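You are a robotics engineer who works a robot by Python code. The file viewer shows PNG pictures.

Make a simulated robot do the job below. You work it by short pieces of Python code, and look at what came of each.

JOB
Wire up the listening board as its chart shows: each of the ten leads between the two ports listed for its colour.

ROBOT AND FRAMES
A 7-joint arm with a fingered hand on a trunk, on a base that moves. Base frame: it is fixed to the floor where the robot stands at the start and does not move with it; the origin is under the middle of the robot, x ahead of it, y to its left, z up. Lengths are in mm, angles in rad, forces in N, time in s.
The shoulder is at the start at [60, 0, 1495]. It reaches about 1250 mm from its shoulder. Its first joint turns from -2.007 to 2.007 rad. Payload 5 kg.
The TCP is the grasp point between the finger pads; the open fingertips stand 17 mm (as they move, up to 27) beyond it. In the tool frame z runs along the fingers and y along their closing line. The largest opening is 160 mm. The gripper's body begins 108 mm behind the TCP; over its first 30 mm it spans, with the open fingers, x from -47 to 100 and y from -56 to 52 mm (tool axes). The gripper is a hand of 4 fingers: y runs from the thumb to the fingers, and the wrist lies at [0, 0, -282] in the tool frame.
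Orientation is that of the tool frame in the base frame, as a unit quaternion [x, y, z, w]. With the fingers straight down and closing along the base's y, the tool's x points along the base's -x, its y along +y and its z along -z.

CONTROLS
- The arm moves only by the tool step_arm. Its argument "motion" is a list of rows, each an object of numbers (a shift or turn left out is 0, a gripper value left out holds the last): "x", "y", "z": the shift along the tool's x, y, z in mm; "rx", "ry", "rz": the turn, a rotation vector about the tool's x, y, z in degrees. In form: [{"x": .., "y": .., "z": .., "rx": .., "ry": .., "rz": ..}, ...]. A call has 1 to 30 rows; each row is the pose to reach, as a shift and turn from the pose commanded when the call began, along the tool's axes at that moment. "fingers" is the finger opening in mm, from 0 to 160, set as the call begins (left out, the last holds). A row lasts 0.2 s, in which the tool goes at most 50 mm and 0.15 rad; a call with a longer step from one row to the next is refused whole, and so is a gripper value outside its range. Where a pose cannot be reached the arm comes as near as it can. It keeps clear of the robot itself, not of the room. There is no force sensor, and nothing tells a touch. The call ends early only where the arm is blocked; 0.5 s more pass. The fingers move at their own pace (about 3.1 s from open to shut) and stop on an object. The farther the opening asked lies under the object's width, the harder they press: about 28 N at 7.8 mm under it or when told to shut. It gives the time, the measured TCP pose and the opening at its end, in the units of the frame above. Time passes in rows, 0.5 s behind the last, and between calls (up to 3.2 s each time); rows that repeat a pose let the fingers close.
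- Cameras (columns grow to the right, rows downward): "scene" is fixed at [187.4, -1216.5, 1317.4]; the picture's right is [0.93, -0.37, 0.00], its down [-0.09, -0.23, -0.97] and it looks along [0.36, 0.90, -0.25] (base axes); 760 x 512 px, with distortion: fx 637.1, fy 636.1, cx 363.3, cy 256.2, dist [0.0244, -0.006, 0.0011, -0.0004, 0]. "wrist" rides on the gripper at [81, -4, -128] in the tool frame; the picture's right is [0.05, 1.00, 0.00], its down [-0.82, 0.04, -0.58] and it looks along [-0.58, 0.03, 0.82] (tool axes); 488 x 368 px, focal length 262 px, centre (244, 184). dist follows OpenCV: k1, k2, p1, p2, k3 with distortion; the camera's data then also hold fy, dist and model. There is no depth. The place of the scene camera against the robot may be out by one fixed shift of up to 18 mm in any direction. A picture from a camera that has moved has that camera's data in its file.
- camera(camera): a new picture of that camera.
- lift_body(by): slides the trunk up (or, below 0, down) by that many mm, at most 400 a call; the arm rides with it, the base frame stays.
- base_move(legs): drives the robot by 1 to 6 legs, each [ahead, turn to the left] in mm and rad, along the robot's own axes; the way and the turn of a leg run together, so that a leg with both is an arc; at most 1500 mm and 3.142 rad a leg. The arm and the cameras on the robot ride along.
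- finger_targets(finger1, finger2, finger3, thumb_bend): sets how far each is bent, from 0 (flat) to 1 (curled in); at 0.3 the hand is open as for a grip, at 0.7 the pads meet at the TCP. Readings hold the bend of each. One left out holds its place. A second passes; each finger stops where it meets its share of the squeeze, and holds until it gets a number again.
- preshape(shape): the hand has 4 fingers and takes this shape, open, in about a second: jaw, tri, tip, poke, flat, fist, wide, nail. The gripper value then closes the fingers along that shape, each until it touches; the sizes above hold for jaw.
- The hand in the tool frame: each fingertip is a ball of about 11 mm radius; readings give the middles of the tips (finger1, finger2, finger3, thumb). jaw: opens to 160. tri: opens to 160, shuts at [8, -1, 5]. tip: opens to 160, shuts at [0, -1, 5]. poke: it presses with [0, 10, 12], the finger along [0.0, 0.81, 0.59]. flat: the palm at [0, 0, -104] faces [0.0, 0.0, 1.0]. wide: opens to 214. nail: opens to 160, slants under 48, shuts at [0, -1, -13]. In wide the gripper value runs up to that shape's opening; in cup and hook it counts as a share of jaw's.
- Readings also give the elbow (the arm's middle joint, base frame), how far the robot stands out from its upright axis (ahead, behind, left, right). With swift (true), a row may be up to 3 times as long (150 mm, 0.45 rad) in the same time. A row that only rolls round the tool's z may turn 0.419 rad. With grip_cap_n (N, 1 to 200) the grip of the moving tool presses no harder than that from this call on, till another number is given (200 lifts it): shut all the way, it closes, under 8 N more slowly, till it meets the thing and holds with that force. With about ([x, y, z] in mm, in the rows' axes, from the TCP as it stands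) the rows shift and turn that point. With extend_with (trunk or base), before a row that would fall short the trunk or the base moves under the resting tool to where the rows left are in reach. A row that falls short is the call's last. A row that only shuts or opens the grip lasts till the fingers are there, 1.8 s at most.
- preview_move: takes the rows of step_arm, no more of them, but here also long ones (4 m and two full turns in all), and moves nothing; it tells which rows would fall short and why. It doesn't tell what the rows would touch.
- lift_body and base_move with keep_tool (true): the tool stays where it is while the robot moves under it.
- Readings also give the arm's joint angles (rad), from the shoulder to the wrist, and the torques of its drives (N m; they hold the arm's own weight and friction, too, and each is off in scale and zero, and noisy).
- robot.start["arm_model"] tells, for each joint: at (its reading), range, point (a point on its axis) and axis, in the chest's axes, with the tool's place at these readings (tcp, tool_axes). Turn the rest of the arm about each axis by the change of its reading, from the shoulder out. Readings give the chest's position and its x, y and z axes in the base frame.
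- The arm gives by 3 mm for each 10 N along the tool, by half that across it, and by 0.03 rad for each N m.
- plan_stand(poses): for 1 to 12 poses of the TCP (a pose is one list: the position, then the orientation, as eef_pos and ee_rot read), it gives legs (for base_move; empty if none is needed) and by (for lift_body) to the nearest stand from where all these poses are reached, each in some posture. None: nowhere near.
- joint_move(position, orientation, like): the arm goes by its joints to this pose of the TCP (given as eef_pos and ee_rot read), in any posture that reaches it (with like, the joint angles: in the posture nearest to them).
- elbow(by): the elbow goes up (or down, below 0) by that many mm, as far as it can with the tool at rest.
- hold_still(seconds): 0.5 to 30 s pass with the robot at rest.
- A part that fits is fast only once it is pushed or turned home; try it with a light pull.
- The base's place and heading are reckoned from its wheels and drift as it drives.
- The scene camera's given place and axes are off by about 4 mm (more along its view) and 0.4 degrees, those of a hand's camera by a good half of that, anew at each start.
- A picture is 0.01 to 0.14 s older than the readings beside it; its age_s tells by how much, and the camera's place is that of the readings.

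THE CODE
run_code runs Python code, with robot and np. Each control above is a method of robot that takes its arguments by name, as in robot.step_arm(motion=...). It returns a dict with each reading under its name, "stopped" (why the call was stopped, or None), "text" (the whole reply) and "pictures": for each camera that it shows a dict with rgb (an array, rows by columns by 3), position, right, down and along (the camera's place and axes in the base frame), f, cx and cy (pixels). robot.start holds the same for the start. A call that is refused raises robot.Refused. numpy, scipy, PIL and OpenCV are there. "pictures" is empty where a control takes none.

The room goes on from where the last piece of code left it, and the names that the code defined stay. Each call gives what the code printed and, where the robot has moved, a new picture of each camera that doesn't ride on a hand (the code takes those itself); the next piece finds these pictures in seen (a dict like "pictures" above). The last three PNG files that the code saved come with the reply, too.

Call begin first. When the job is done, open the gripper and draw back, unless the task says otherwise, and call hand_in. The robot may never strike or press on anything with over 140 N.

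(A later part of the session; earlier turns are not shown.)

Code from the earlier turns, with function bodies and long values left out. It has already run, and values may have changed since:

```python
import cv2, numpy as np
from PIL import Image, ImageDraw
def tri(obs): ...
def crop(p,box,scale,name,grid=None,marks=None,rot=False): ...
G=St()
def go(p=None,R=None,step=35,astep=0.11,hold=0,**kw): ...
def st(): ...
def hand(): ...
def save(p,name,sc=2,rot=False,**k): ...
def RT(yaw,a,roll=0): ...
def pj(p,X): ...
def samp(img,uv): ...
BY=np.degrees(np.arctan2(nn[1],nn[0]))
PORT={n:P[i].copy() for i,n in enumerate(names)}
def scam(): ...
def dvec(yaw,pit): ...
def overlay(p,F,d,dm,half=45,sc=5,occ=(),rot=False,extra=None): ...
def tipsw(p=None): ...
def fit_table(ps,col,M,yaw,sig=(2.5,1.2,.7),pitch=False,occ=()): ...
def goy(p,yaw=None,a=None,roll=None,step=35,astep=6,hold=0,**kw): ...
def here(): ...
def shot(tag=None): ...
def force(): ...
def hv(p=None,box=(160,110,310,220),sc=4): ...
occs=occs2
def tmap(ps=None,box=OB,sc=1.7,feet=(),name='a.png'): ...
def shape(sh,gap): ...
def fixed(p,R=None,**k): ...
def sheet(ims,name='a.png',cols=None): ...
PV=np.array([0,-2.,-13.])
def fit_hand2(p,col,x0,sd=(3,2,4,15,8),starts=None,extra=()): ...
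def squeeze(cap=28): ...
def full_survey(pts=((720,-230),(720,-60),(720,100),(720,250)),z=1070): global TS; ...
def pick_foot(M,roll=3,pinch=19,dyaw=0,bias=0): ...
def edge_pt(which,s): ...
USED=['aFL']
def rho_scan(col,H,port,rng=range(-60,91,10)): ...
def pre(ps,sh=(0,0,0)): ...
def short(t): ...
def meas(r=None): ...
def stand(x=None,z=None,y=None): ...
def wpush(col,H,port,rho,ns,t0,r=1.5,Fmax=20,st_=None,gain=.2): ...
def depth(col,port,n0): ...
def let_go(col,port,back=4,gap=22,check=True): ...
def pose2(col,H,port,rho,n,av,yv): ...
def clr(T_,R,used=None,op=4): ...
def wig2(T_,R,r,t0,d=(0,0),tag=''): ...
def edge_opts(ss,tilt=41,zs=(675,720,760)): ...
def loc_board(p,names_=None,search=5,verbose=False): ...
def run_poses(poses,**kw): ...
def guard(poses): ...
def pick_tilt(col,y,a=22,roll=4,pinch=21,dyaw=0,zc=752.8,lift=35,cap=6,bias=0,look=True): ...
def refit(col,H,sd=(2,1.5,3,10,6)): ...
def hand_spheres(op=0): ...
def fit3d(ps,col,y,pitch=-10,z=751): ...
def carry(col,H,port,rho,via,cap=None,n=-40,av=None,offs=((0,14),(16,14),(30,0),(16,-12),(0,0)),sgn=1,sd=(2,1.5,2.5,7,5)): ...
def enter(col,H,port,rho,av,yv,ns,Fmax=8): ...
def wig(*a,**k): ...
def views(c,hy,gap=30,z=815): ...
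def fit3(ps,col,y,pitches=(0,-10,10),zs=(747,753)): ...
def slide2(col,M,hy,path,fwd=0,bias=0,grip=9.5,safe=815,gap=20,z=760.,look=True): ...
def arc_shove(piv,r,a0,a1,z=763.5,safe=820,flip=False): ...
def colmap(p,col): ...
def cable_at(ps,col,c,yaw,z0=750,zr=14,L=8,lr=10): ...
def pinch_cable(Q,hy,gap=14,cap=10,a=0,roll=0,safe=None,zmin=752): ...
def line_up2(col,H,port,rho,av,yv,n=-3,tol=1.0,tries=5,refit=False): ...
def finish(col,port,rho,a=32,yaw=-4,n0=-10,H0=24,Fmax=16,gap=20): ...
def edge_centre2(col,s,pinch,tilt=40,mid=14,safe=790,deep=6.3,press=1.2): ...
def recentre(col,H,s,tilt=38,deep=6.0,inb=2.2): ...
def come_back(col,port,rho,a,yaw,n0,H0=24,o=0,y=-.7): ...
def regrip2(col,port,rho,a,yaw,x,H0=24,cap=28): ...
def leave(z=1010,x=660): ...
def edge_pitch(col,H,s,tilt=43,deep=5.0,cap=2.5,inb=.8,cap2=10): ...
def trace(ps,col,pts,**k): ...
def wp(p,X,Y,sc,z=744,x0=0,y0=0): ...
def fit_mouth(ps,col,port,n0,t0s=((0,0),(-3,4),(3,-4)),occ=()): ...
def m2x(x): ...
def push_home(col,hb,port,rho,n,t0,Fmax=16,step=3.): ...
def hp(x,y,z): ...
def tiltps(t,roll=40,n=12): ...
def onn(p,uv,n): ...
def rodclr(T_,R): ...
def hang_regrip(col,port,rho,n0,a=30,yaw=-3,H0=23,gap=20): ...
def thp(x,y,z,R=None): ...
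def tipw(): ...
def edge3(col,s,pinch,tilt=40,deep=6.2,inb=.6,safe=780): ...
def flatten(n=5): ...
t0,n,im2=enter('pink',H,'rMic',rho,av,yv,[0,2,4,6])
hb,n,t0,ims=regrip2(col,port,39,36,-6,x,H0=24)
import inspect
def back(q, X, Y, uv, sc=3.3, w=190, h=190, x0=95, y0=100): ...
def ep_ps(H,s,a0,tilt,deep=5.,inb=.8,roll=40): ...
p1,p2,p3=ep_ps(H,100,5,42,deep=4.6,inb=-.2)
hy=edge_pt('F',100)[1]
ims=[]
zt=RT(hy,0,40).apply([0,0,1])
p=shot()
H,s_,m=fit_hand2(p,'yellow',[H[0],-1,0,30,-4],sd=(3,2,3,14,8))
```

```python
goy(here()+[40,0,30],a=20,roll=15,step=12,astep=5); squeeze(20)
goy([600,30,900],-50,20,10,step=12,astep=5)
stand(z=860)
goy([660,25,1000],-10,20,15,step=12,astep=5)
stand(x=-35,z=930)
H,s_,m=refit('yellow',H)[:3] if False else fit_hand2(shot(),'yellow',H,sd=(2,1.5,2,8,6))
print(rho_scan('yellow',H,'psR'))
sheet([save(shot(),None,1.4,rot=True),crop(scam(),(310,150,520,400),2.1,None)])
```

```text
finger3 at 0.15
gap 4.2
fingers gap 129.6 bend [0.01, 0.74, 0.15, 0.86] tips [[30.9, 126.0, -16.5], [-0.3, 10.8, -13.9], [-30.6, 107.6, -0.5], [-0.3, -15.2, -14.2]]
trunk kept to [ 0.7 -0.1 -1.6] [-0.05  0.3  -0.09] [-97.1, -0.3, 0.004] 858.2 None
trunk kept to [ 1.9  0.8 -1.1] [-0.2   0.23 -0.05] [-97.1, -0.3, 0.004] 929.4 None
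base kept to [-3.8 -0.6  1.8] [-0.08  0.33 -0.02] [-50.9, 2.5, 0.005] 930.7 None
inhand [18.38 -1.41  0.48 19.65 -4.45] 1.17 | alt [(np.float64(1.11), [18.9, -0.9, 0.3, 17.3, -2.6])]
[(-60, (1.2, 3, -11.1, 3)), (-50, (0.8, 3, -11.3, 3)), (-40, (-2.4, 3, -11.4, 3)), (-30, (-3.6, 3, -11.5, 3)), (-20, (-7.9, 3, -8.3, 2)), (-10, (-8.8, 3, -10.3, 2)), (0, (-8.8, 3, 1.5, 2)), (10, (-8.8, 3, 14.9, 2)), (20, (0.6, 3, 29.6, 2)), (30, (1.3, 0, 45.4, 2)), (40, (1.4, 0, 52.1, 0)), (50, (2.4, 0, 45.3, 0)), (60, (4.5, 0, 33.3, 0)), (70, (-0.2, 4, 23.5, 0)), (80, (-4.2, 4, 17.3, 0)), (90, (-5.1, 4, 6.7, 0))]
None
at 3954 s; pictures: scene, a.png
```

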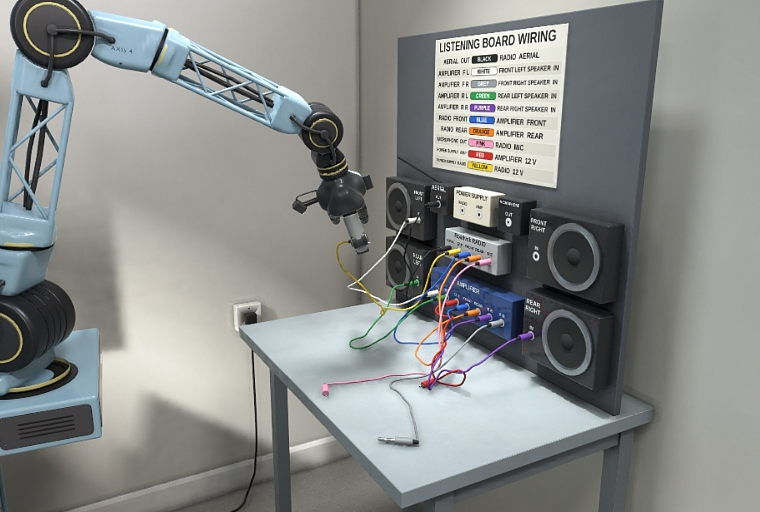

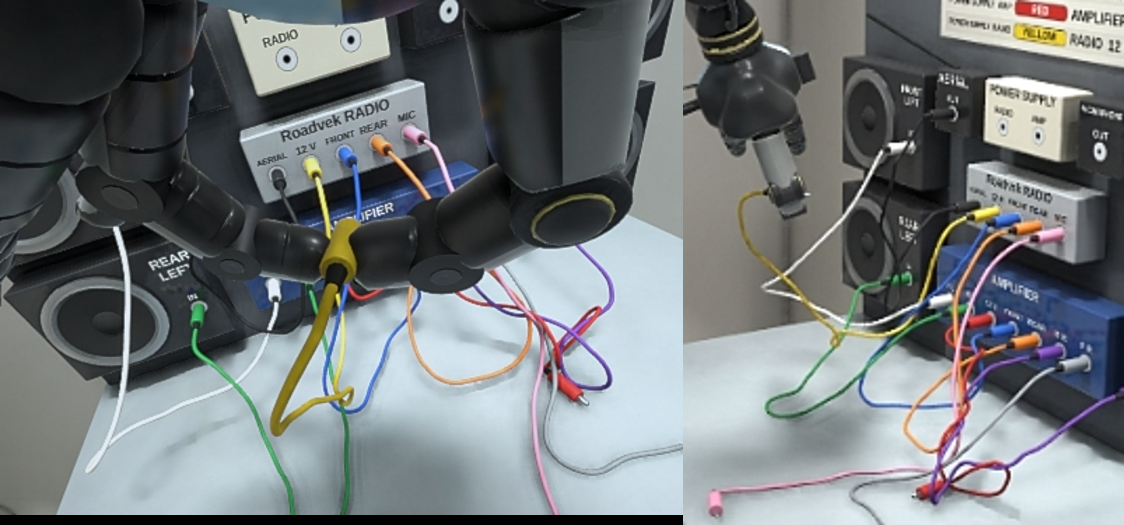

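```python
go(fingers=0,grip_cap_n=22,hold=3); flatten(); hand()
stand(x=-35)
H,ims=carry('yellow',H,'psR',35,[([740,25,1050],BY,20,30)]); hand(); print(H)
for av,yv in ((H[3],H[4]),(H[3]+3,-6)): print([clr(*pose2('yellow',H,'psR',35,n,av,yv)) for n in (0,5,9.5)])
sheet(ims)
```

```text
finger3 at 0.05
fingers gap 129.7 bend [0.0, 0.74, 0.05, 0.87] tips [[29.8, 126.3, -16.0], [-0.2, 11.2, -11.7], [-29.7, 120.0, -10.3], [0.4, -15.4, -14.5]]
base kept to [ 0.2 -0.3  0.2] [-0.11  0.2   0.08] [-45.1, -0.7, 0.009] 930.5 None
t 3965.6 pos [ 844.1   28.4 1052.6] err [-1.99 -1.67 -2.48] rerr(deg) [-0.18  0.27 -0.18] gap 129.7 q [0.412, 0.602, 0.391, 1.213, 0.492, 1.168, -1.909]
inhand [17.74 -2.06 -0.27 21.21 -5.74] 1.23 | alt []
fingers gap 129.7 bend [0.0, 0.74, 0.05, 0.87] tips [[29.8, 126.3, -16.0], [-0.2, 11.2, -11.7], [-29.7, 120.0, -10.3], [0.4, -15.4, -14.5]]
[17.74 -2.06 -0.27 21.21 -5.74]
[(9.2, 0, 49.3), (4.2, 0, 49.3), (-0.3, 0, 49.2)]
[(9.2, 0, 48.2), (4.2, 0, 47.9), (-0.3, 0, 47.9)]
at 3970 s; pictures: scene, a.png
```

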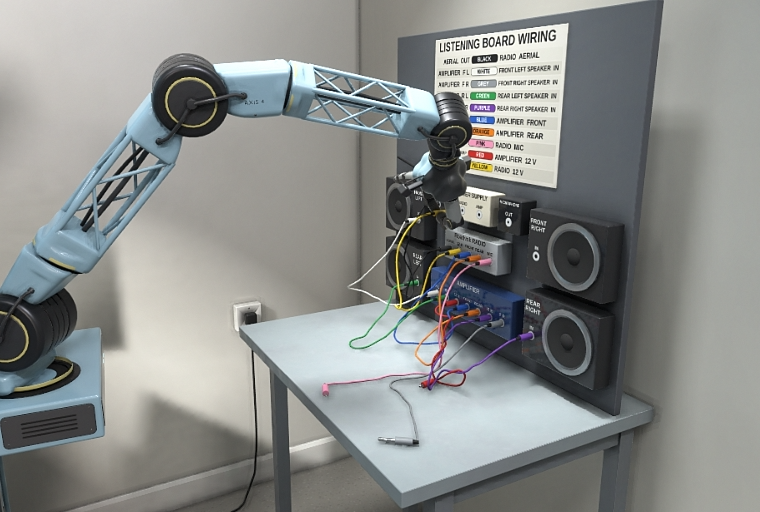

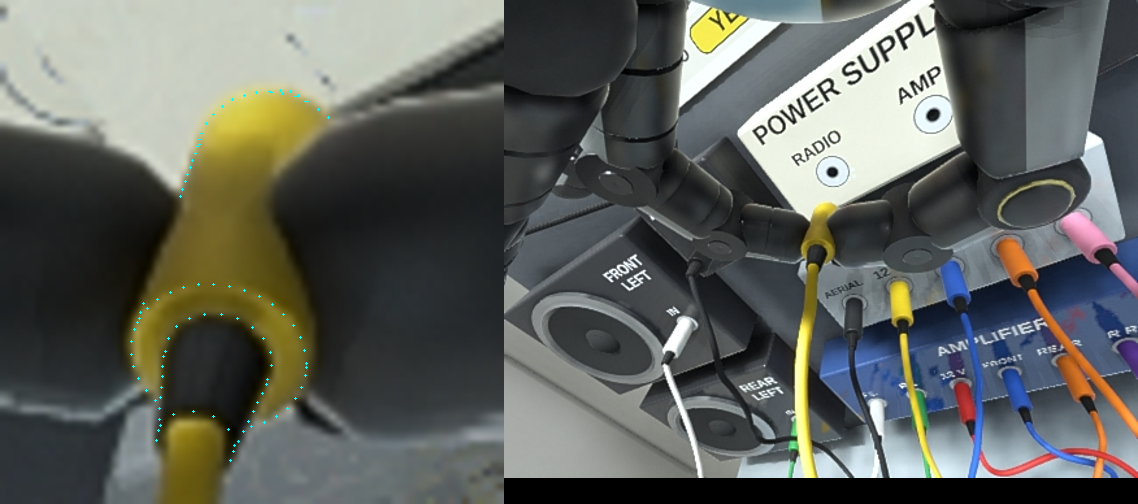

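```python
go(fingers=0,grip_cap_n=24,hold=2); flatten(); hand()
av,yv=H[3]+1,-6
H,tb,im=line_up2('yellow',H,'psR',35,av,yv,n=-3)
t0,n,im2=enter('yellow',H,'psR',35,av,yv,[-1,1,3,5,7,9])
sheet([im,im2])
```

```text
fingers gap 128.8 bend [0.0, 0.74, 0.03, 0.86] tips [[29.7, 125.8, -15.9], [-0.2, 11.2, -11.7], [-29.6, 120.6, -12.2], [0.4, -15.4, -14.5]]
loc {'a12': 35, 'aF': 33, 'aR': 17, 'aRL': 15, 'aer': 36, 'psA': 27, 'psR': 33, 'r12': 29, 'rAer': 34, 'rF': 33, 'rMic': 24, 'rR': 32, 'sFL': 19} [-0.   -0.52  0.35] [-0.12  0.11 -0.18] mad 0.09
tip n,l,u [-7.28 -1.27 -1.03] dir deg [-0.42  0.69] hand off [-1.34 -3.83 -1.6 ]
loc {'a12': 35, 'aF': 33, 'aR': 17, 'aRL': 17, 'aer': 38, 'psA': 24, 'psR': 28, 'r12': 29, 'rAer': 35, 'rF': 33, 'rMic': 23, 'rR': 32, 'sFL': 14} [ 0.28 -1.05  0.36] [-0.13  0.11 -0.17] mad 0.09
tip n,l,u [-4.09  0.46 -0.32] dir deg [-0.42  0.7 ] hand off [-2.51 -3.48 -1.82]
-1 lag [ 0.1 -0.2  0.5] F [-1.  0.  1.]
1 lag [ 1.2  0.  -1. ] F [-1. -1.  1.]
3 lag [-1.1 -0.1  0.7] F [ 2. -1.  3.]
5 lag [-0.1 -0.1 -0.9] F [ 5. -0.  2.]
7 lag [-1.6  0.   0.7] F [ 5. -0.  1.]
Traceback (most recent call last):
  File "code358", line 4, in <module>
    t0,n,im2=enter('yellow',H,'psR',35,av,yv,[-1,1,3,5,7,9])
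             ~~~~~^^^^^^^^^^^^^^^^^^^^^^^^^^^^^^^^^^^^^^^^^^
  File "code160", line 4, in enter
    e,F=wig2(*pose2(col,H,port,rho,n,av,yv),0 if n<0 else .7,t0,tag=n)
        ~~~~^^^^^^^^^^^^^^^^^^^^^^^^^^^^^^^^^^^^^^^^^^^^^^^^^^^^^^^^^^
  File "code125", line 4, in wig2
    run_poses(ps+[(c,R)]*2); e=np.array([n_,l_,u_])@(meas()[0]-T_); F=wrench(t0); print(tag,'lag',e.round(1),'F',F.round(0)); return e,F
    ~~~~~~~~~^^^^^^^^^^^^^^
  File "code148", line 13, in run_poses
    if w<G.margin and w<guard([(G.p,G.R)])-.3: raise RuntimeError('guard: board clearance %.1f'%w)
                                               ^^^^^^^^^^^^^^^^^^^^^^^^^^^^^^^^^^^^^^^^^^^^^^^^^^^
RuntimeError: guard: board clearance 0.1
at 3986 s; pictures: scene
```

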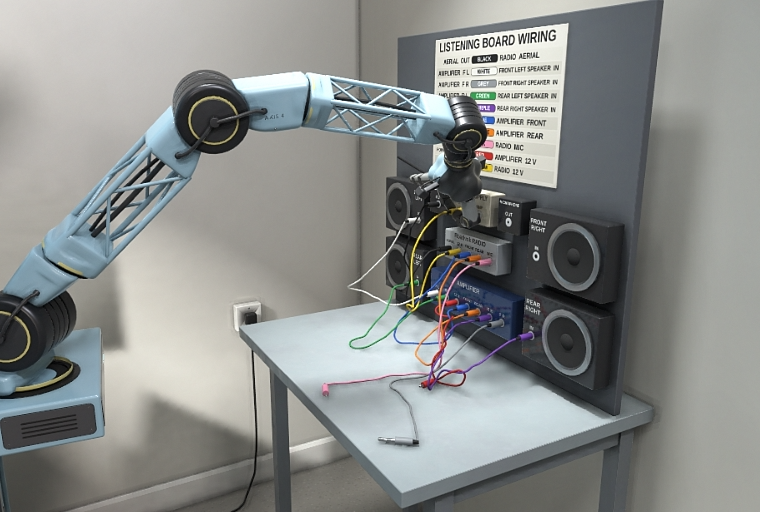

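```python
x,im=depth('yellow','psR',-4); p=shot(); loc_board(p); uv=pj(p,PORT['psR']).ravel().round().astype(int)
sheet([im,crop(p,(uv[0]-45,uv[1]-60,uv[0]+45,uv[1]+30),5,None,rot=True,marks=[pj(p,PORT['psR']).ravel()])]); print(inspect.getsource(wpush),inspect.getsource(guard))
```

```text
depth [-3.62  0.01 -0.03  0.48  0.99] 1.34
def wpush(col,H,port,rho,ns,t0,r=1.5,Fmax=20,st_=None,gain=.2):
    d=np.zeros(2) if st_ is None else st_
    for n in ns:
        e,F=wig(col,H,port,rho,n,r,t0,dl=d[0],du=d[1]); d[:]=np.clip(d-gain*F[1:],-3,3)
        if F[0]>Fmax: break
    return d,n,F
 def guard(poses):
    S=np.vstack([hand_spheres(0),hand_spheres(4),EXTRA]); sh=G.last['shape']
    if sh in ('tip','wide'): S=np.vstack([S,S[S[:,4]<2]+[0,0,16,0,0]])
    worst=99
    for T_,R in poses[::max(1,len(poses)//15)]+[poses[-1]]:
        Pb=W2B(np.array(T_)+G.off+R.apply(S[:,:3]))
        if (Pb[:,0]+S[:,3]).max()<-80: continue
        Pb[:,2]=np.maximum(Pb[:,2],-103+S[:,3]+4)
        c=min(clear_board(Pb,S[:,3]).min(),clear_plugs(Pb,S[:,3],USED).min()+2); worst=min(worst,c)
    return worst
at 3986 s; pictures: a.png
```

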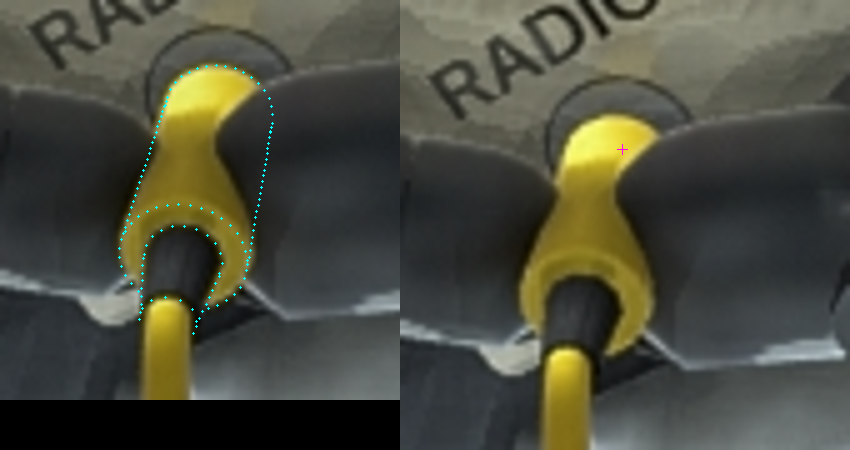

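```python
G.margin=-4.5
t0=t0 if 't0' in globals() else force()
t1=force()
try:
    for n in (9,10.5,12,13.5):
        e,F=wig2(*pose2('yellow',H,'psR',35,n,av,-4.5),.9,t1,tag=n)
        x,im=depth('yellow','psR',-1.5)
        if F[0]>11: break
finally: G.margin=1
sheet([im])
```

```text
9 lag [-2.3  0.3  0.3] F [2. 0. 2.]
depth [-2.13  0.04  0.09 -0.97 -0.68] 1.32
10.5 lag [-1.5  1.1 -0. ] F [1. 1. 1.]
depth [-0.29  0.08  0.09 -1.25 -0.09] 1.27
12 lag [-2.   0.6  0.4] F [-0.  0. -0.]
depth [ 0.58  0.    0.04 -0.45 -1.17] 1.31
13.5 lag [-3.   0.7  0.2] F [4. 0. 2.]
depth [ 0.2   0.01  0.06 -0.3  -0.34] 1.31
at 3993 s; pictures: scene, a.png
```

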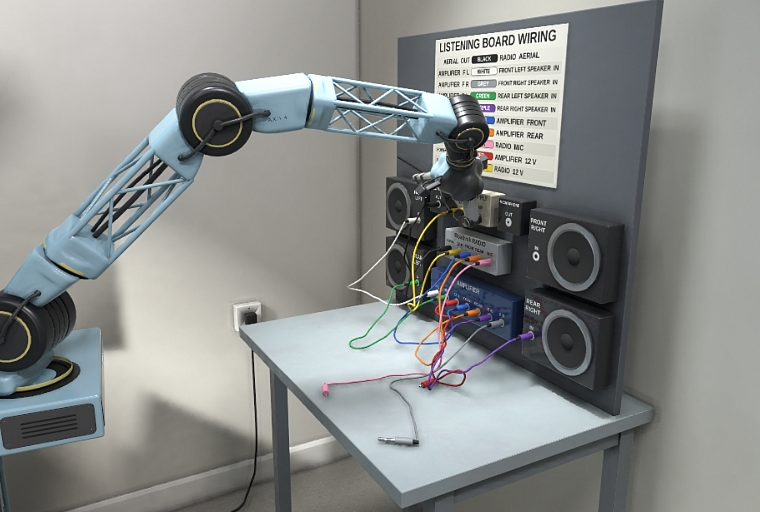

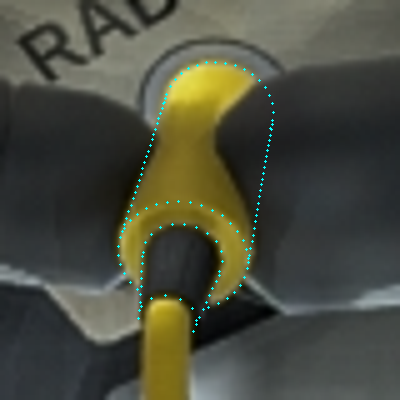

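```python
G.margin=-6
try:
    e,F=wig2(*pose2('yellow',H,'psR',35,15,av,-4.5),.6,t1,tag=15)
    x,ims=let_go('yellow','psR',back=3)
finally: G.margin=1
sheet(ims)
```

```text
15 lag [-4.1  1.1 -0.7] F [12. -0.  4.]
loc {'aer': 37, 'psR': 14, 'r12': 29, 'rAer': 35, 'rF': 33, 'rMic': 32, 'rR': 30, 'sFL': 27} [ 0.51 -0.38  0.55] [ 0.05 -0.02 -0.03] mad 0.1
loc {'aer': 34, 'mic': 16, 'psR': 19, 'r12': 19, 'rAer': 27, 'rF': 22, 'rMic': 27, 'rR': 24} [ 0.79 -1.02  1.15] [ 0.04  0.01 -0.06] mad 0.16
seat [ 0.24  0.14  0.   -0.36  0.49] 1.29
at 4001 s; pictures: scene, a.png
```

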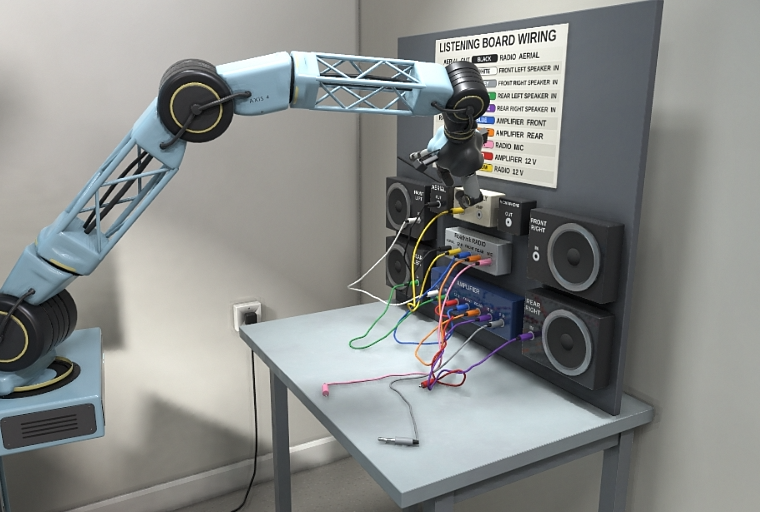

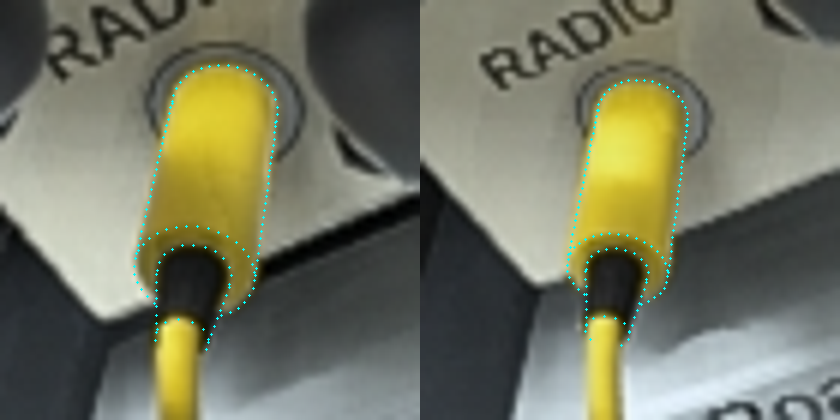

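```python
USED.append('psR'); leave(z=1080,x=640)
goy([640,-20,1000],-60,5,0,step=25); stand(x=-97); stand(z=820)
TS=full_survey(((700,-260),(700,-150),(700,-40)),z=1060); tmap(box=(470,-420,930,100),sc=2.2)
```

```text
base kept to [-1.4  0.4  1.1] [-0.3   0.67  0.01] [-101.3, 0.0, 0.002] 929.4 None
trunk kept to [0.9 0.6 0.2] [-0.26  0.52  0.02] [-101.1, 0.0, 0.002] 822.6 None
at 4023 s; pictures: scene, a.png
```

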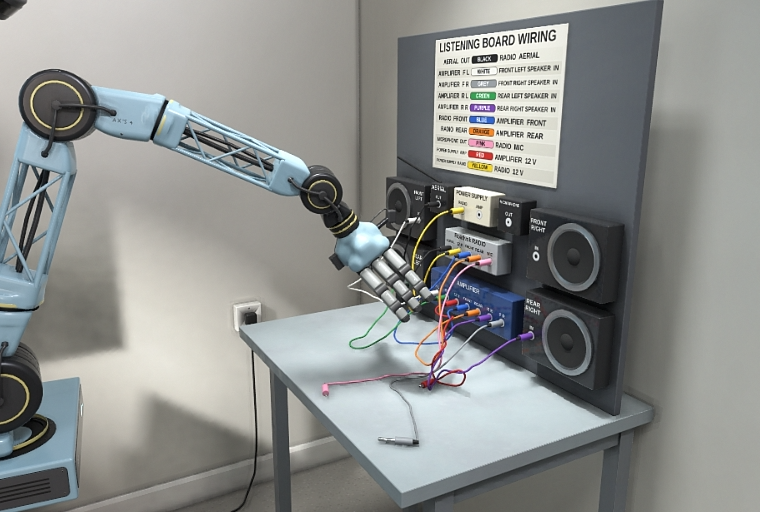

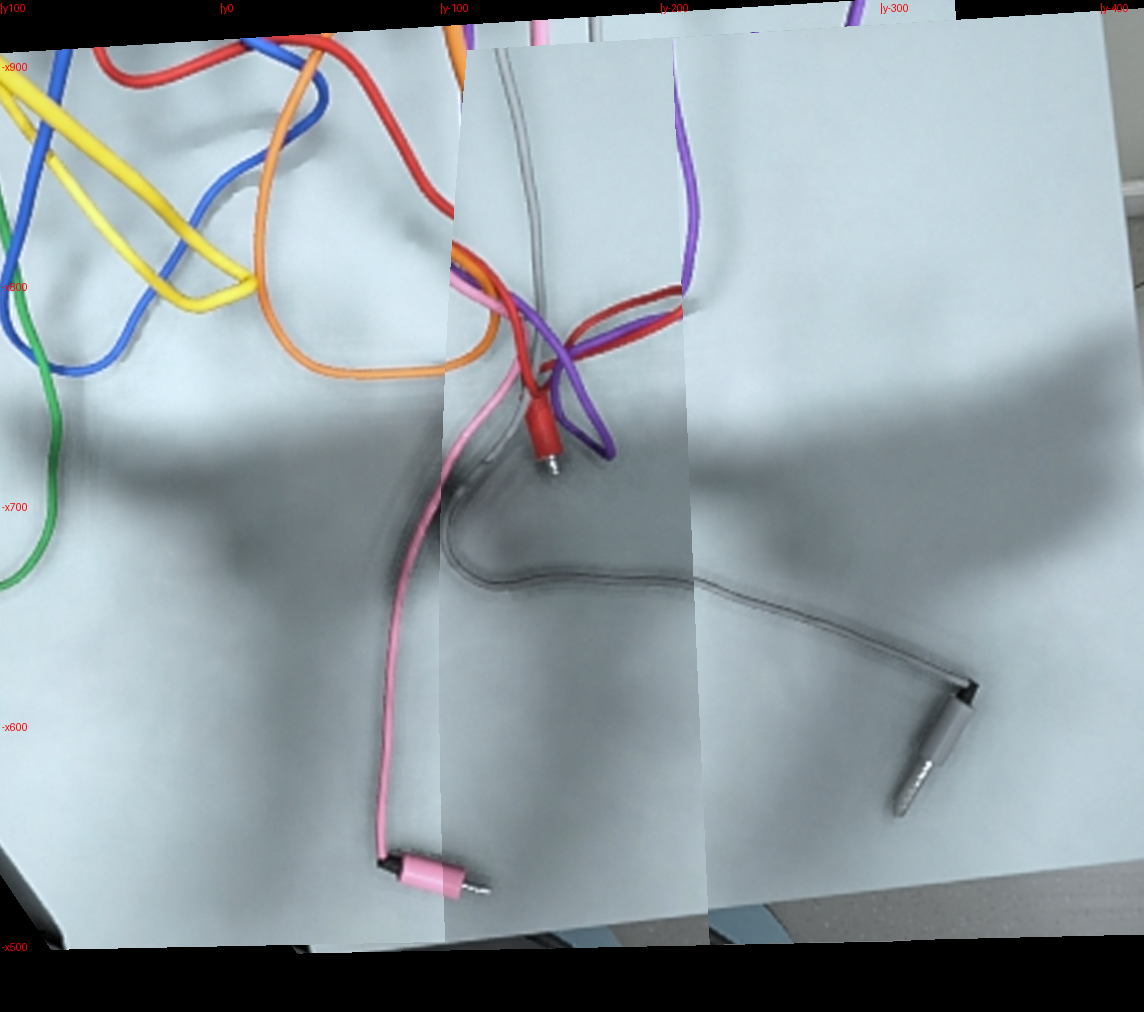

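```python
goy([660,-150,930],-180,-15,0,step=20); shape('nail',60); stand(z=760)
ps=[]
for P,yw,a_,r_ in (((715,-170,830),-175,-12,0),((720,-215,835),-150,-10,-15),((715,-130,835),-195,-12,15)):
    goy(P,yw,a_,r_,step=15,hold=2); ps.append(shot())
ims=[]
for q in ps:
    uv=pj(q,[765,-165,765]).ravel(); ims.append(crop(q,(uv[0]-105,max(uv[1]-100,0),uv[0]+105,max(uv[1]-100,0)+190),3.0,None,rot=True))
sheet(ims)
```

```text
trunk kept to [-1.4  0.1  0.5] [-0.1   0.41 -0.13] [-101.1, 0.0, 0.002] 757.2 None
at 4037 s; pictures: scene, a.png
```

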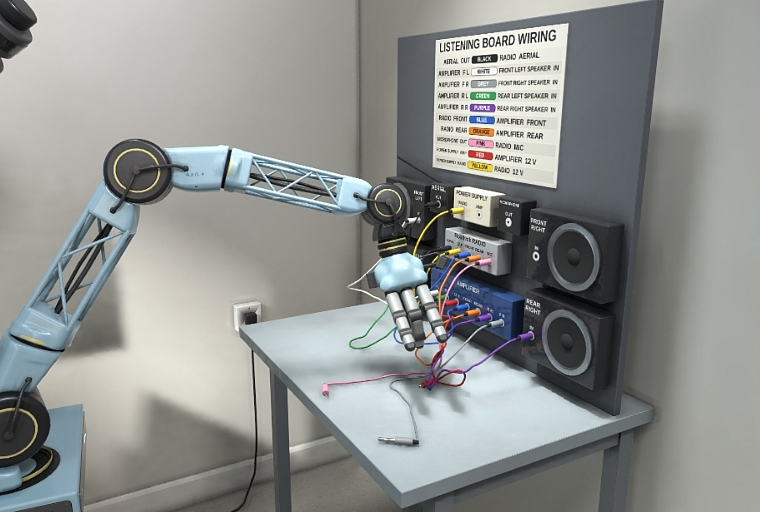

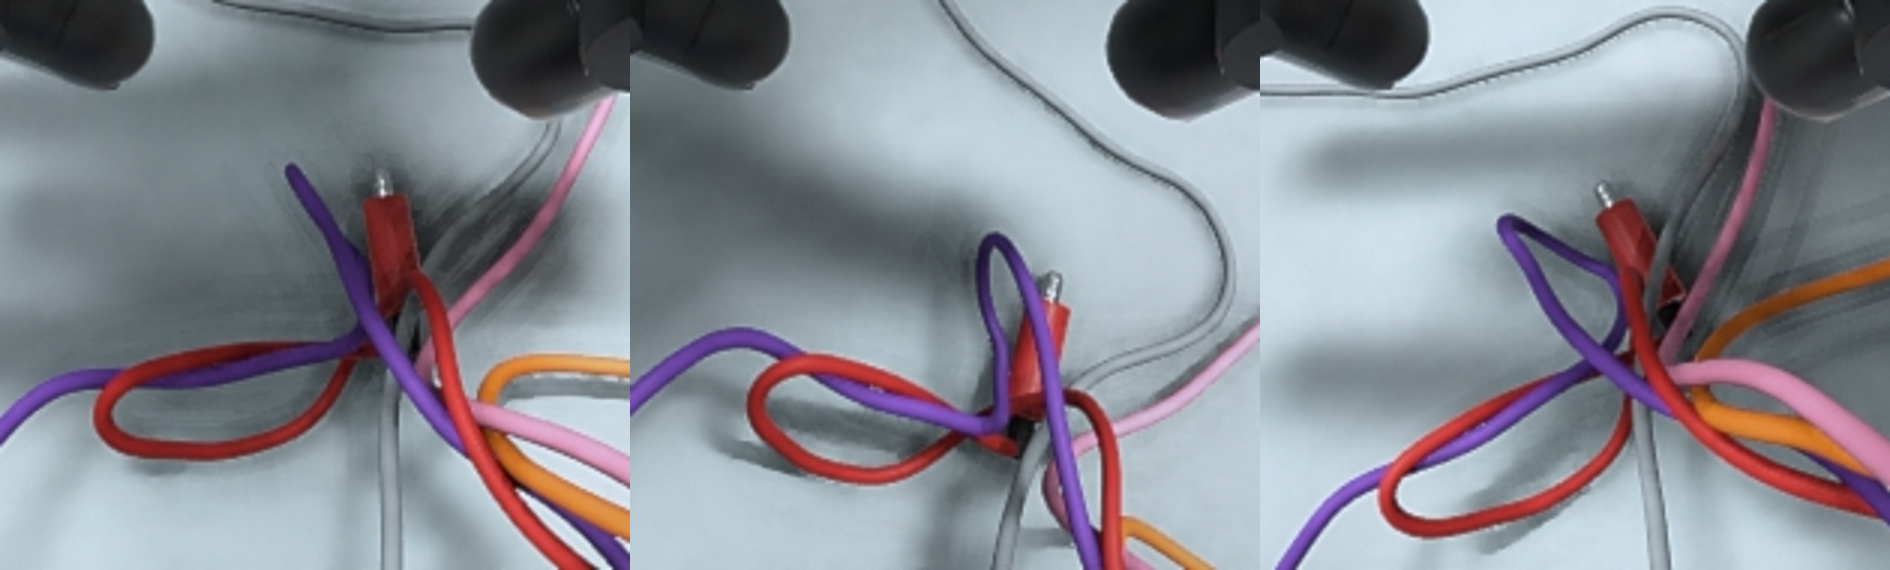

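```python
def bk(q,X,Y):
    uv=pj(q,[765,-165,765]).ravel(); x0,y0=round(uv[0]-105),round(max(uv[1]-100,0))
    return np.array([x0+(630-X)/3-.5,y0+(570-Y)/3-.5])
print(tri([(ps[0],bk(ps[0],102,418)),(ps[1],bk(ps[1],757-630,408)),(ps[2],bk(ps[2],1388-1260,497))]))
print(tri([(ps[0],bk(ps[0],291,168)),(ps[1],bk(ps[1],995-630,238)),(ps[2],bk(ps[2],1505-1260,218))]))
for c,yw,z0 in (((765,-170),90,752),((768,-190),95,760),((772,-205),110,770),((782,-215),170,775),((795,-205),75,765),((795,-185),100,760),((780,-165),140,765),((750,-140),10,790),((775,-130),15,805)):
    cable_at(ps,'red',c,yw,z0=z0,zr=22,L=5,lr=10)
print()
for c,yw,z0 in (((765,-170),100,765),((772,-195),100,770),((775,-220),90,770),((790,-240),140,780),((730,-168),20,770)):
    cable_at(ps,'purple',c,yw,z0=z0,zr=25,L=5,lr=12)
```

```text
(array([ 783.65, -204.02,  789.96]), [1.8, 3.7, 2.5])
(array([ 722.03, -176.4 ,  765.51]), [1.1, 0.8, 0.3])
cable [ 763.9 -170.   770.4] yaw 100.6 pitch -1.8 score 0.46
cable [ 769.3 -189.9  772.5] yaw 108.5 pitch -1.7 score 0.96
cable [ 778.1 -202.8  788.3] yaw 144.0 pitch 1.6 score 0.91
cable [ 783.9 -204.2  786.1] yaw 211.5 pitch 3.6 score 0.9
cable [ 786.4 -202.7  784. ] yaw 57.5 pitch -4.3 score 0.92
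cable [ 790.4 -185.8  730.4] yaw 101.3 pitch -1.0 score 0.97
cable [ 780.6 -164.3  737.4] yaw 131.8 pitch 1.5 score 0.91
cable [ 750.2 -140.9  789.7] yaw 32.7 pitch 34.0 score 0.89
cable [ 775.9 -133.2  810.2] yaw 27.8 pitch 1.0 score 1.0

cable [ 766.8 -169.7  768.7] yaw 109.0 pitch -0.9 score 0.97
cable [ 774.7 -194.5  772.3] yaw 101.5 pitch 2.0 score 0.83
cable [ 785.9 -220.   798. ] yaw 146.1 pitch -9.0 score 0.91
cable [ 797.3 -231.2  786. ] yaw 166.4 pitch 4.4 score 0.69
cable [ 729.9 -167.7  745.3] yaw 42.5 pitch -2.2 score 0.93
at 4037 s; pictures: none, as the robot has not moved
```

```python
R1,s,m=fit_table(ps,'red',np.r_[737,-147,0],188,sig=(2.2,1.2,.7)); print(R1,s)
box=(640,-290,830,-50)
ims=[]
for q in (ps[0],ps[2]):
    ims.append(tmap([q],box=box,sc=3.6,feet=[pick_foot(R1,pinch=11)],name=None))
sheet(ims)
```

```text
[ 737.85 -146.36  194.76] 0.7793035402085615
at 4037 s; pictures: a.png
```

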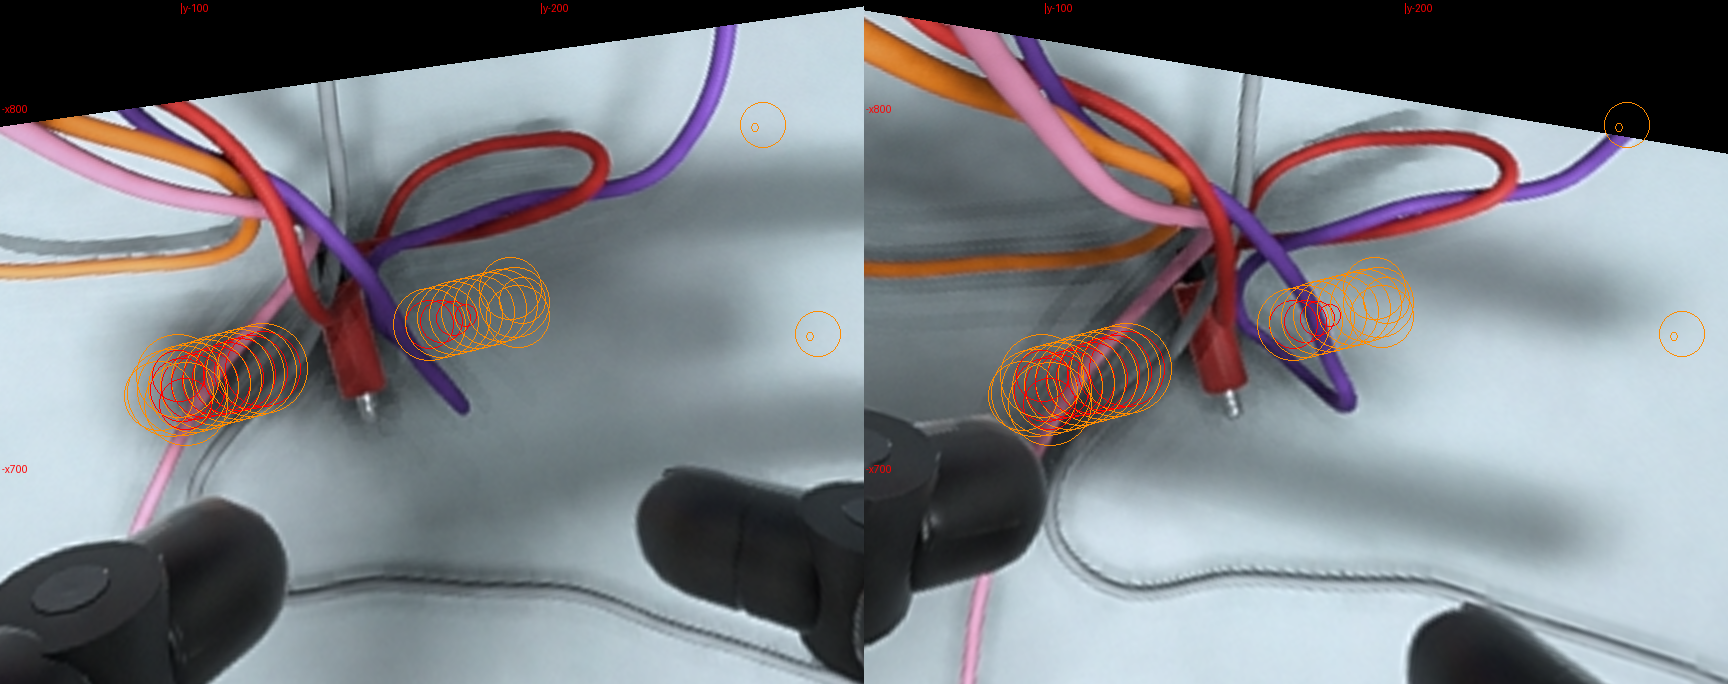

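```python
shape('tip',40); G.mode='tip'
goy([700,-210,860],-175,-12,0,step=15)
ps2=[]
for P,yw,a_,r_ in (((730,-200,835),-175,-40,0),((735,-175,850),-235,-10,0),((745,-175,850),-250,-10,-15)):
    goy(P,yw,a_,r_,step=15,hold=2); ps2.append(shot())
ims=[]
for q in ps2:
    uv=pj(q,[770,-180,765]).ravel(); ims.append(crop(q,(uv[0]-105,max(uv[1]-100,0),uv[0]+105,max(uv[1]-100,0)+190),3.0,None,rot=True))
sheet(ims); print([q['position'] for q in ps+ps2])
```

```text
[array([ 767.6 , -161.17,  968.8 ]), array([ 787.92, -210.11,  968.3 ]), array([ 778.88, -104.46,  969.46]), array([ 709.69, -195.3 ,  984.9 ]), array([ 776.09, -221.06,  989.13]), array([ 738.54, -241.75,  985.95])]
at 4049 s; pictures: scene, a.png
```

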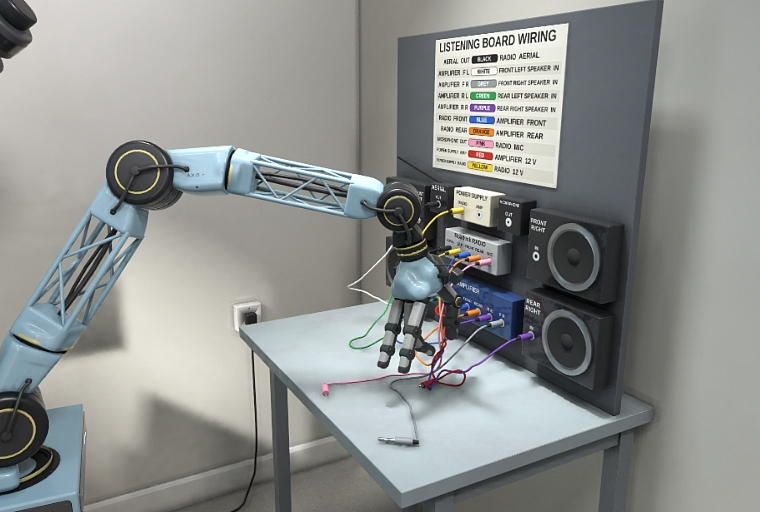

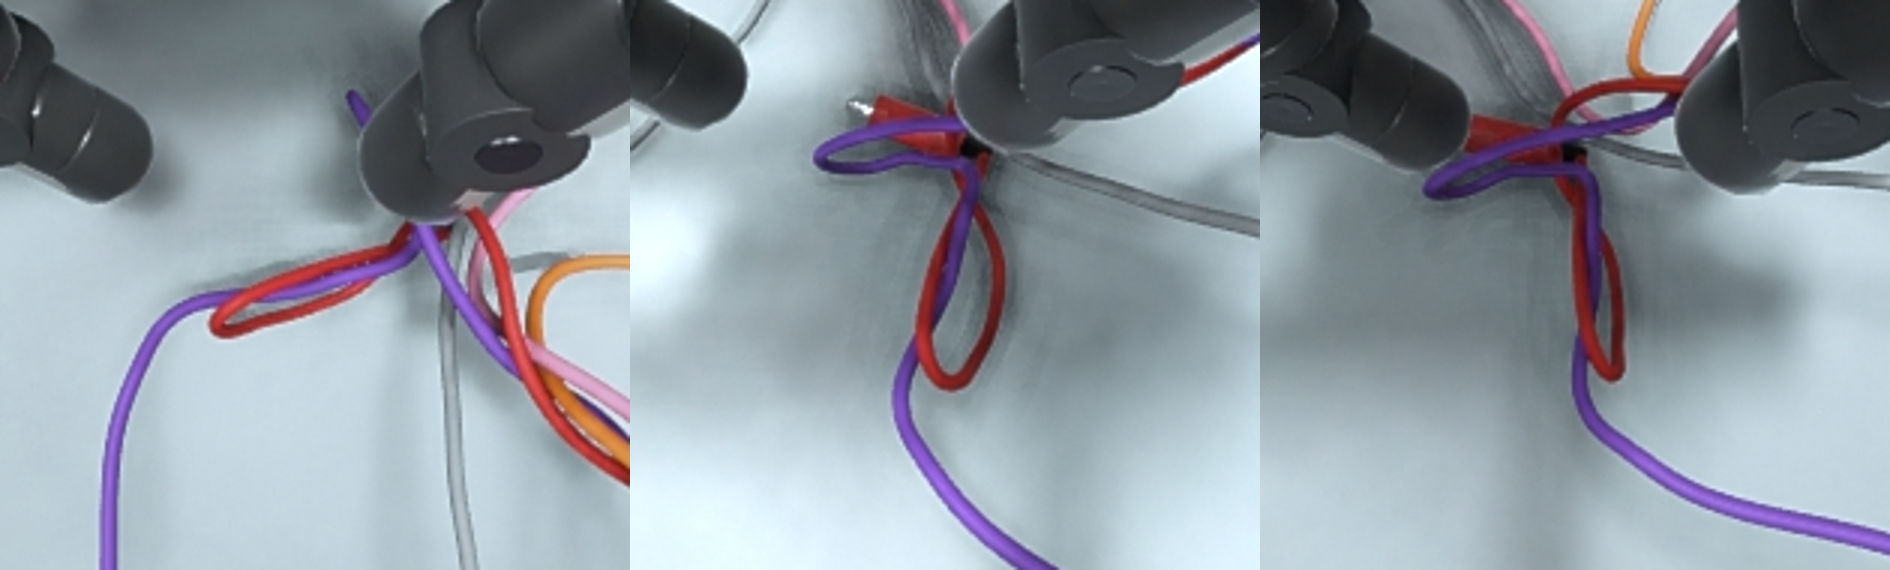

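```python
al=ps+ps2
def ptscore(col,P): return np.mean([np.sqrt(samp(colmap(q,col),pj(q,P))+.01) for q in al],0)
gx,gy,gz=np.meshgrid(np.arange(745,815,1.),np.arange(-250,-150,1.),np.arange(741,805,1.),indexing='ij'); Pg=np.c_[gx.ravel(),gy.ravel(),gz.ravel()]
import matplotlib; matplotlib.use('Agg'); import matplotlib.pyplot as plt
fig,ax=plt.subplots(1,3,figsize=(17,6)); CL={}
for col in ('red','purple'):
    sc=ptscore(col,Pg); k=sc>np.percentile(sc,99.6); CL[col]=(Pg[k],sc[k]); print(col,sc.max(),sc[k].min())
    Q=Pg[k]; ax[0].scatter(-Q[:,1],Q[:,0],c=col,s=6,alpha=.3); ax[1].scatter(-Q[:,1],Q[:,2],c=col,s=6,alpha=.3); ax[2].scatter(Q[:,0],Q[:,2],c=col,s=6,alpha=.3)
for a_ in ax: a_.set_aspect('equal'); a_.grid()
plt.tight_layout(); plt.savefig('a.png',dpi=90)
```

```text
Traceback (most recent call last):
  File "code367", line 4, in <module>
    import matplotlib; matplotlib.use('Agg'); import matplotlib.pyplot as plt
    ^^^^^^^^^^^^^^^^^
ModuleNotFoundError: No module named 'matplotlib'
at 4049 s; pictures: none, as the robot has not moved
```

```python
def cloud(al,cols,box,fr=.8,sc=6,name='a.png',step=1.):
    gx,gy,gz=np.meshgrid(*[np.arange(a,b,step) for a,b in box],indexing='ij'); Pg=np.c_[gx.ravel(),gy.ravel(),gz.ravel()]; CL={}
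    for col in cols:
        S=np.sort([np.sqrt(samp(colmap(q,col),pj(q,Pg))+.01) for q in al],0); s=S[1:].mean(0) if len(al)>4 else S.mean(0); k=s>fr*s.max(); CL[col]=Pg[k]; print(col,round(s.max(),2),k.sum())
    ims=[]
    for i,j in ((1,0),(1,2),(0,2)):
        W,Hh=[int((box[k][1]-box[k][0])*sc) for k in (i,j)]; im=Image.new('RGB',(W,Hh),'white'); dr=ImageDraw.Draw(im)
        fx=(lambda v:(box[i][1]-v)*sc) if i==1 else (lambda v:(v-box[i][0])*sc); fy=lambda v:(box[j][1]-v)*sc
        for v in range(int(np.ceil(box[i][0]/10)*10),int(box[i][1]),10): dr.line([(fx(v),0),(fx(v),Hh)],fill=(225,225,225)); dr.text((fx(v)+1,0),str(v),fill=0)
        for v in range(int(np.ceil(box[j][0]/10)*10),int(box[j][1]),10): dr.line([(0,fy(v)),(W,fy(v))],fill=(225,225,225)); dr.text((0,fy(v)),str(v),fill=0)
        for n_c,col in enumerate(cols):
            for X in CL[col]: x,y=fx(X[i])+2*n_c,fy(X[j])+2*n_c; dr.rectangle([x-1,y-1,x+1,y+1],fill=col)
        ims.append(im)
    sheet(ims,name); return CL
CL=cloud(al,('red','purple'),((745,815),(-250,-150),(741,805)),fr=.85)
```

```text
red 0.97 3647
purple 0.99 4334
at 4049 s; pictures: a.png
```

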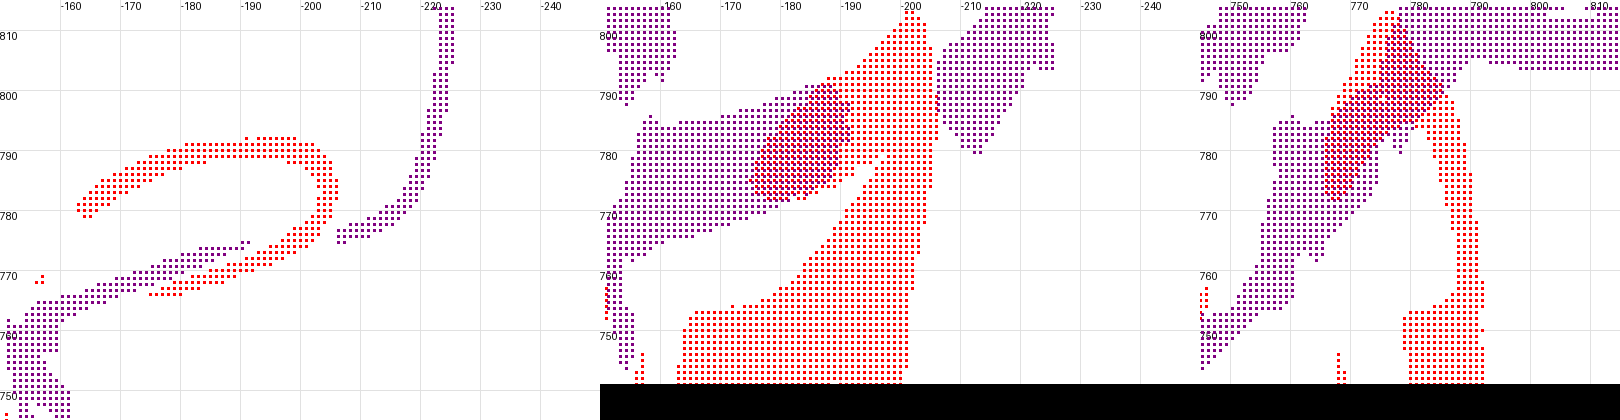

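```python
goy([700,-170,850],-166,0,0,step=15); shape('tip',19); G.mode='tip'
hy=-166.; d=dvec(hy,0); R=RT(hy,0,0)
def tp_(c,zc): return np.r_[c[:2],zc]-R.apply([0,-1.2,5.])
F0=np.r_[R1[:2],0]+d*15
goy(tp_(F0+d*26,790),hy,0,0,step=12,hold=2); p=shot(); y,s,m=fit_table([p],'red',np.r_[R1[:2],0],R1[2],sig=(2,1.2,.7),occ=occs(p)); print(y,s)
goy(tp_(F0+d*26,768),step=6,hold=1); fixed(tp_(F0+d*26,755),step=4,hold=1); hand(); p2=shot(); print(tipsw())
y2,s,m2=fit_table([p2],'red',np.r_[R1[:2],0],R1[2],sig=(2,1.2,.7),occ=occs(p2)); print(y2,s)
sheet([save(p,None,1.5,rot=True),save(p2,None,1.5,rot=True),overlay(p2,*m2,half=50,sc=4,rot=True)])
```

```text
[ 738.1  -145.66  195.59] 0.6996300172989294
tip gap 17.9 bend [0.02, 0.65, 0.01, 0.65] tips [[30.2, 123.1, -13.3], [0.0, 20.6, 6.6], [-29.3, 125.3, -15.7], [0.1, -22.5, 4.2]]
[[ 757.1  -270.49  772.38]
 [ 702.84 -178.41  752.62]
 [ 699.92 -287.02  775.27]
 [ 692.52 -136.56  754.98]]
[ 738.1  -146.67  195.31] 0.745615958325768
at 4059 s; pictures: scene, a.png
```

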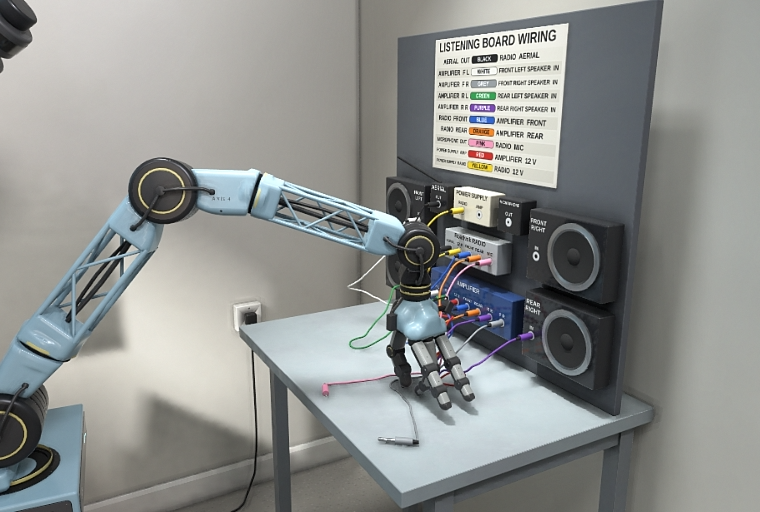

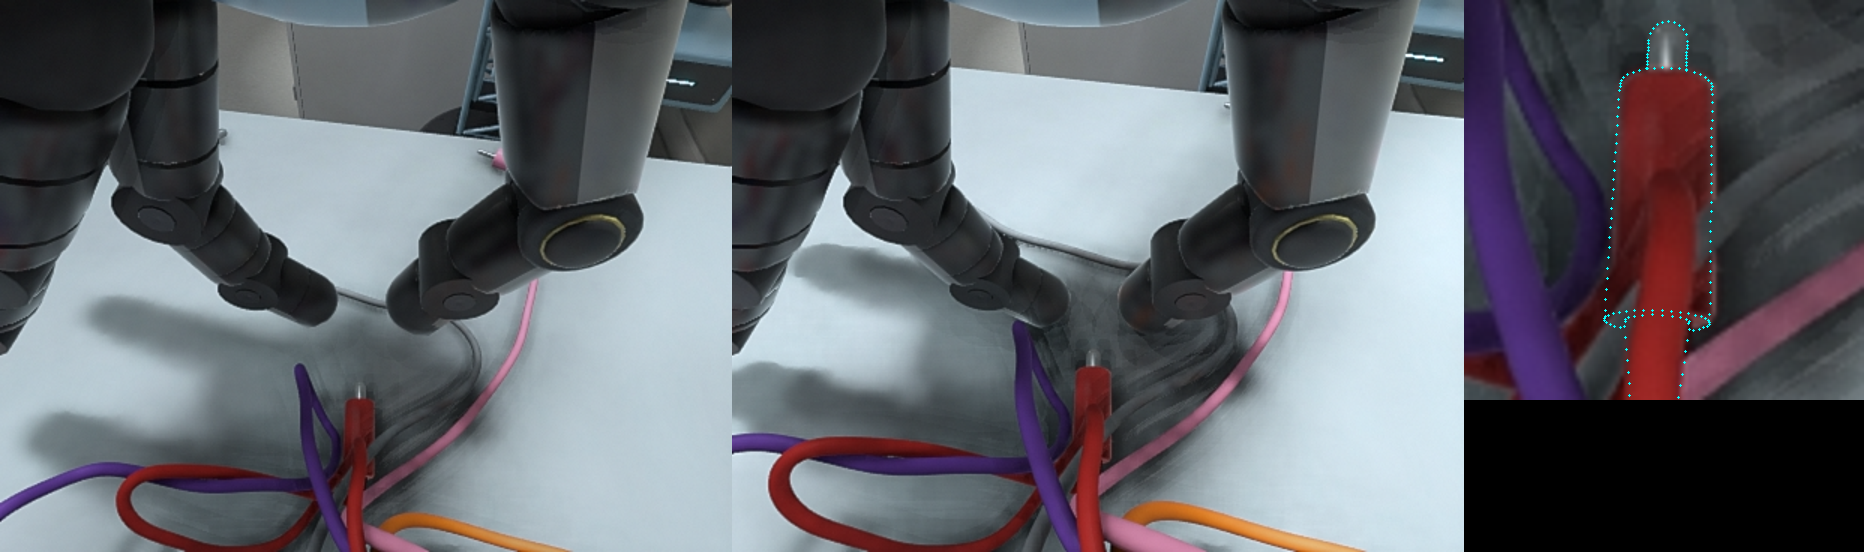

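```python
R1=y2; F0=np.r_[R1[:2],0]+d*15; R=RT(hy,0,3)
go(fingers=14,hold=2); goy(tp_(F0+d*24,753.6),hy,0,3,step=4,hold=1); hand(); print(tipsw()[[1,3]]); ims=[]
for k in (8,-8):
    fixed(tp_(F0+d*k,753.3),step=3,hold=1); p=shot(); ims.append(crop(p,(150,40,330,200),3.4,None,rot=True)); print(tipsw()[[1,3]])
y3,s,m=fit_table([p],'red',np.r_[R1[:2],0],R1[2],sig=(2,1.2,.7),occ=occs(p)); print(y3,s)
sheet(ims)
```

```text
tip gap 13.8 bend [0.03, 0.67, 0.01, 0.66] tips [[30.1, 120.6, -13.0], [0.1, 17.0, 5.9], [-29.3, 125.3, -15.7], [-1.0, -19.2, 4.3]]
[[ 703.23 -173.75  755.08]
 [ 693.39 -138.86  754.83]]
[[ 719.12 -172.69  753.99]
 [ 710.46 -135.54  755.81]]
[[ 734.49 -166.91  754.84]
 [ 725.72 -130.04  755.95]]
[ 737.17 -141.21  192.95] 0.3287914447387568
at 4064 s; pictures: scene, a.png
```

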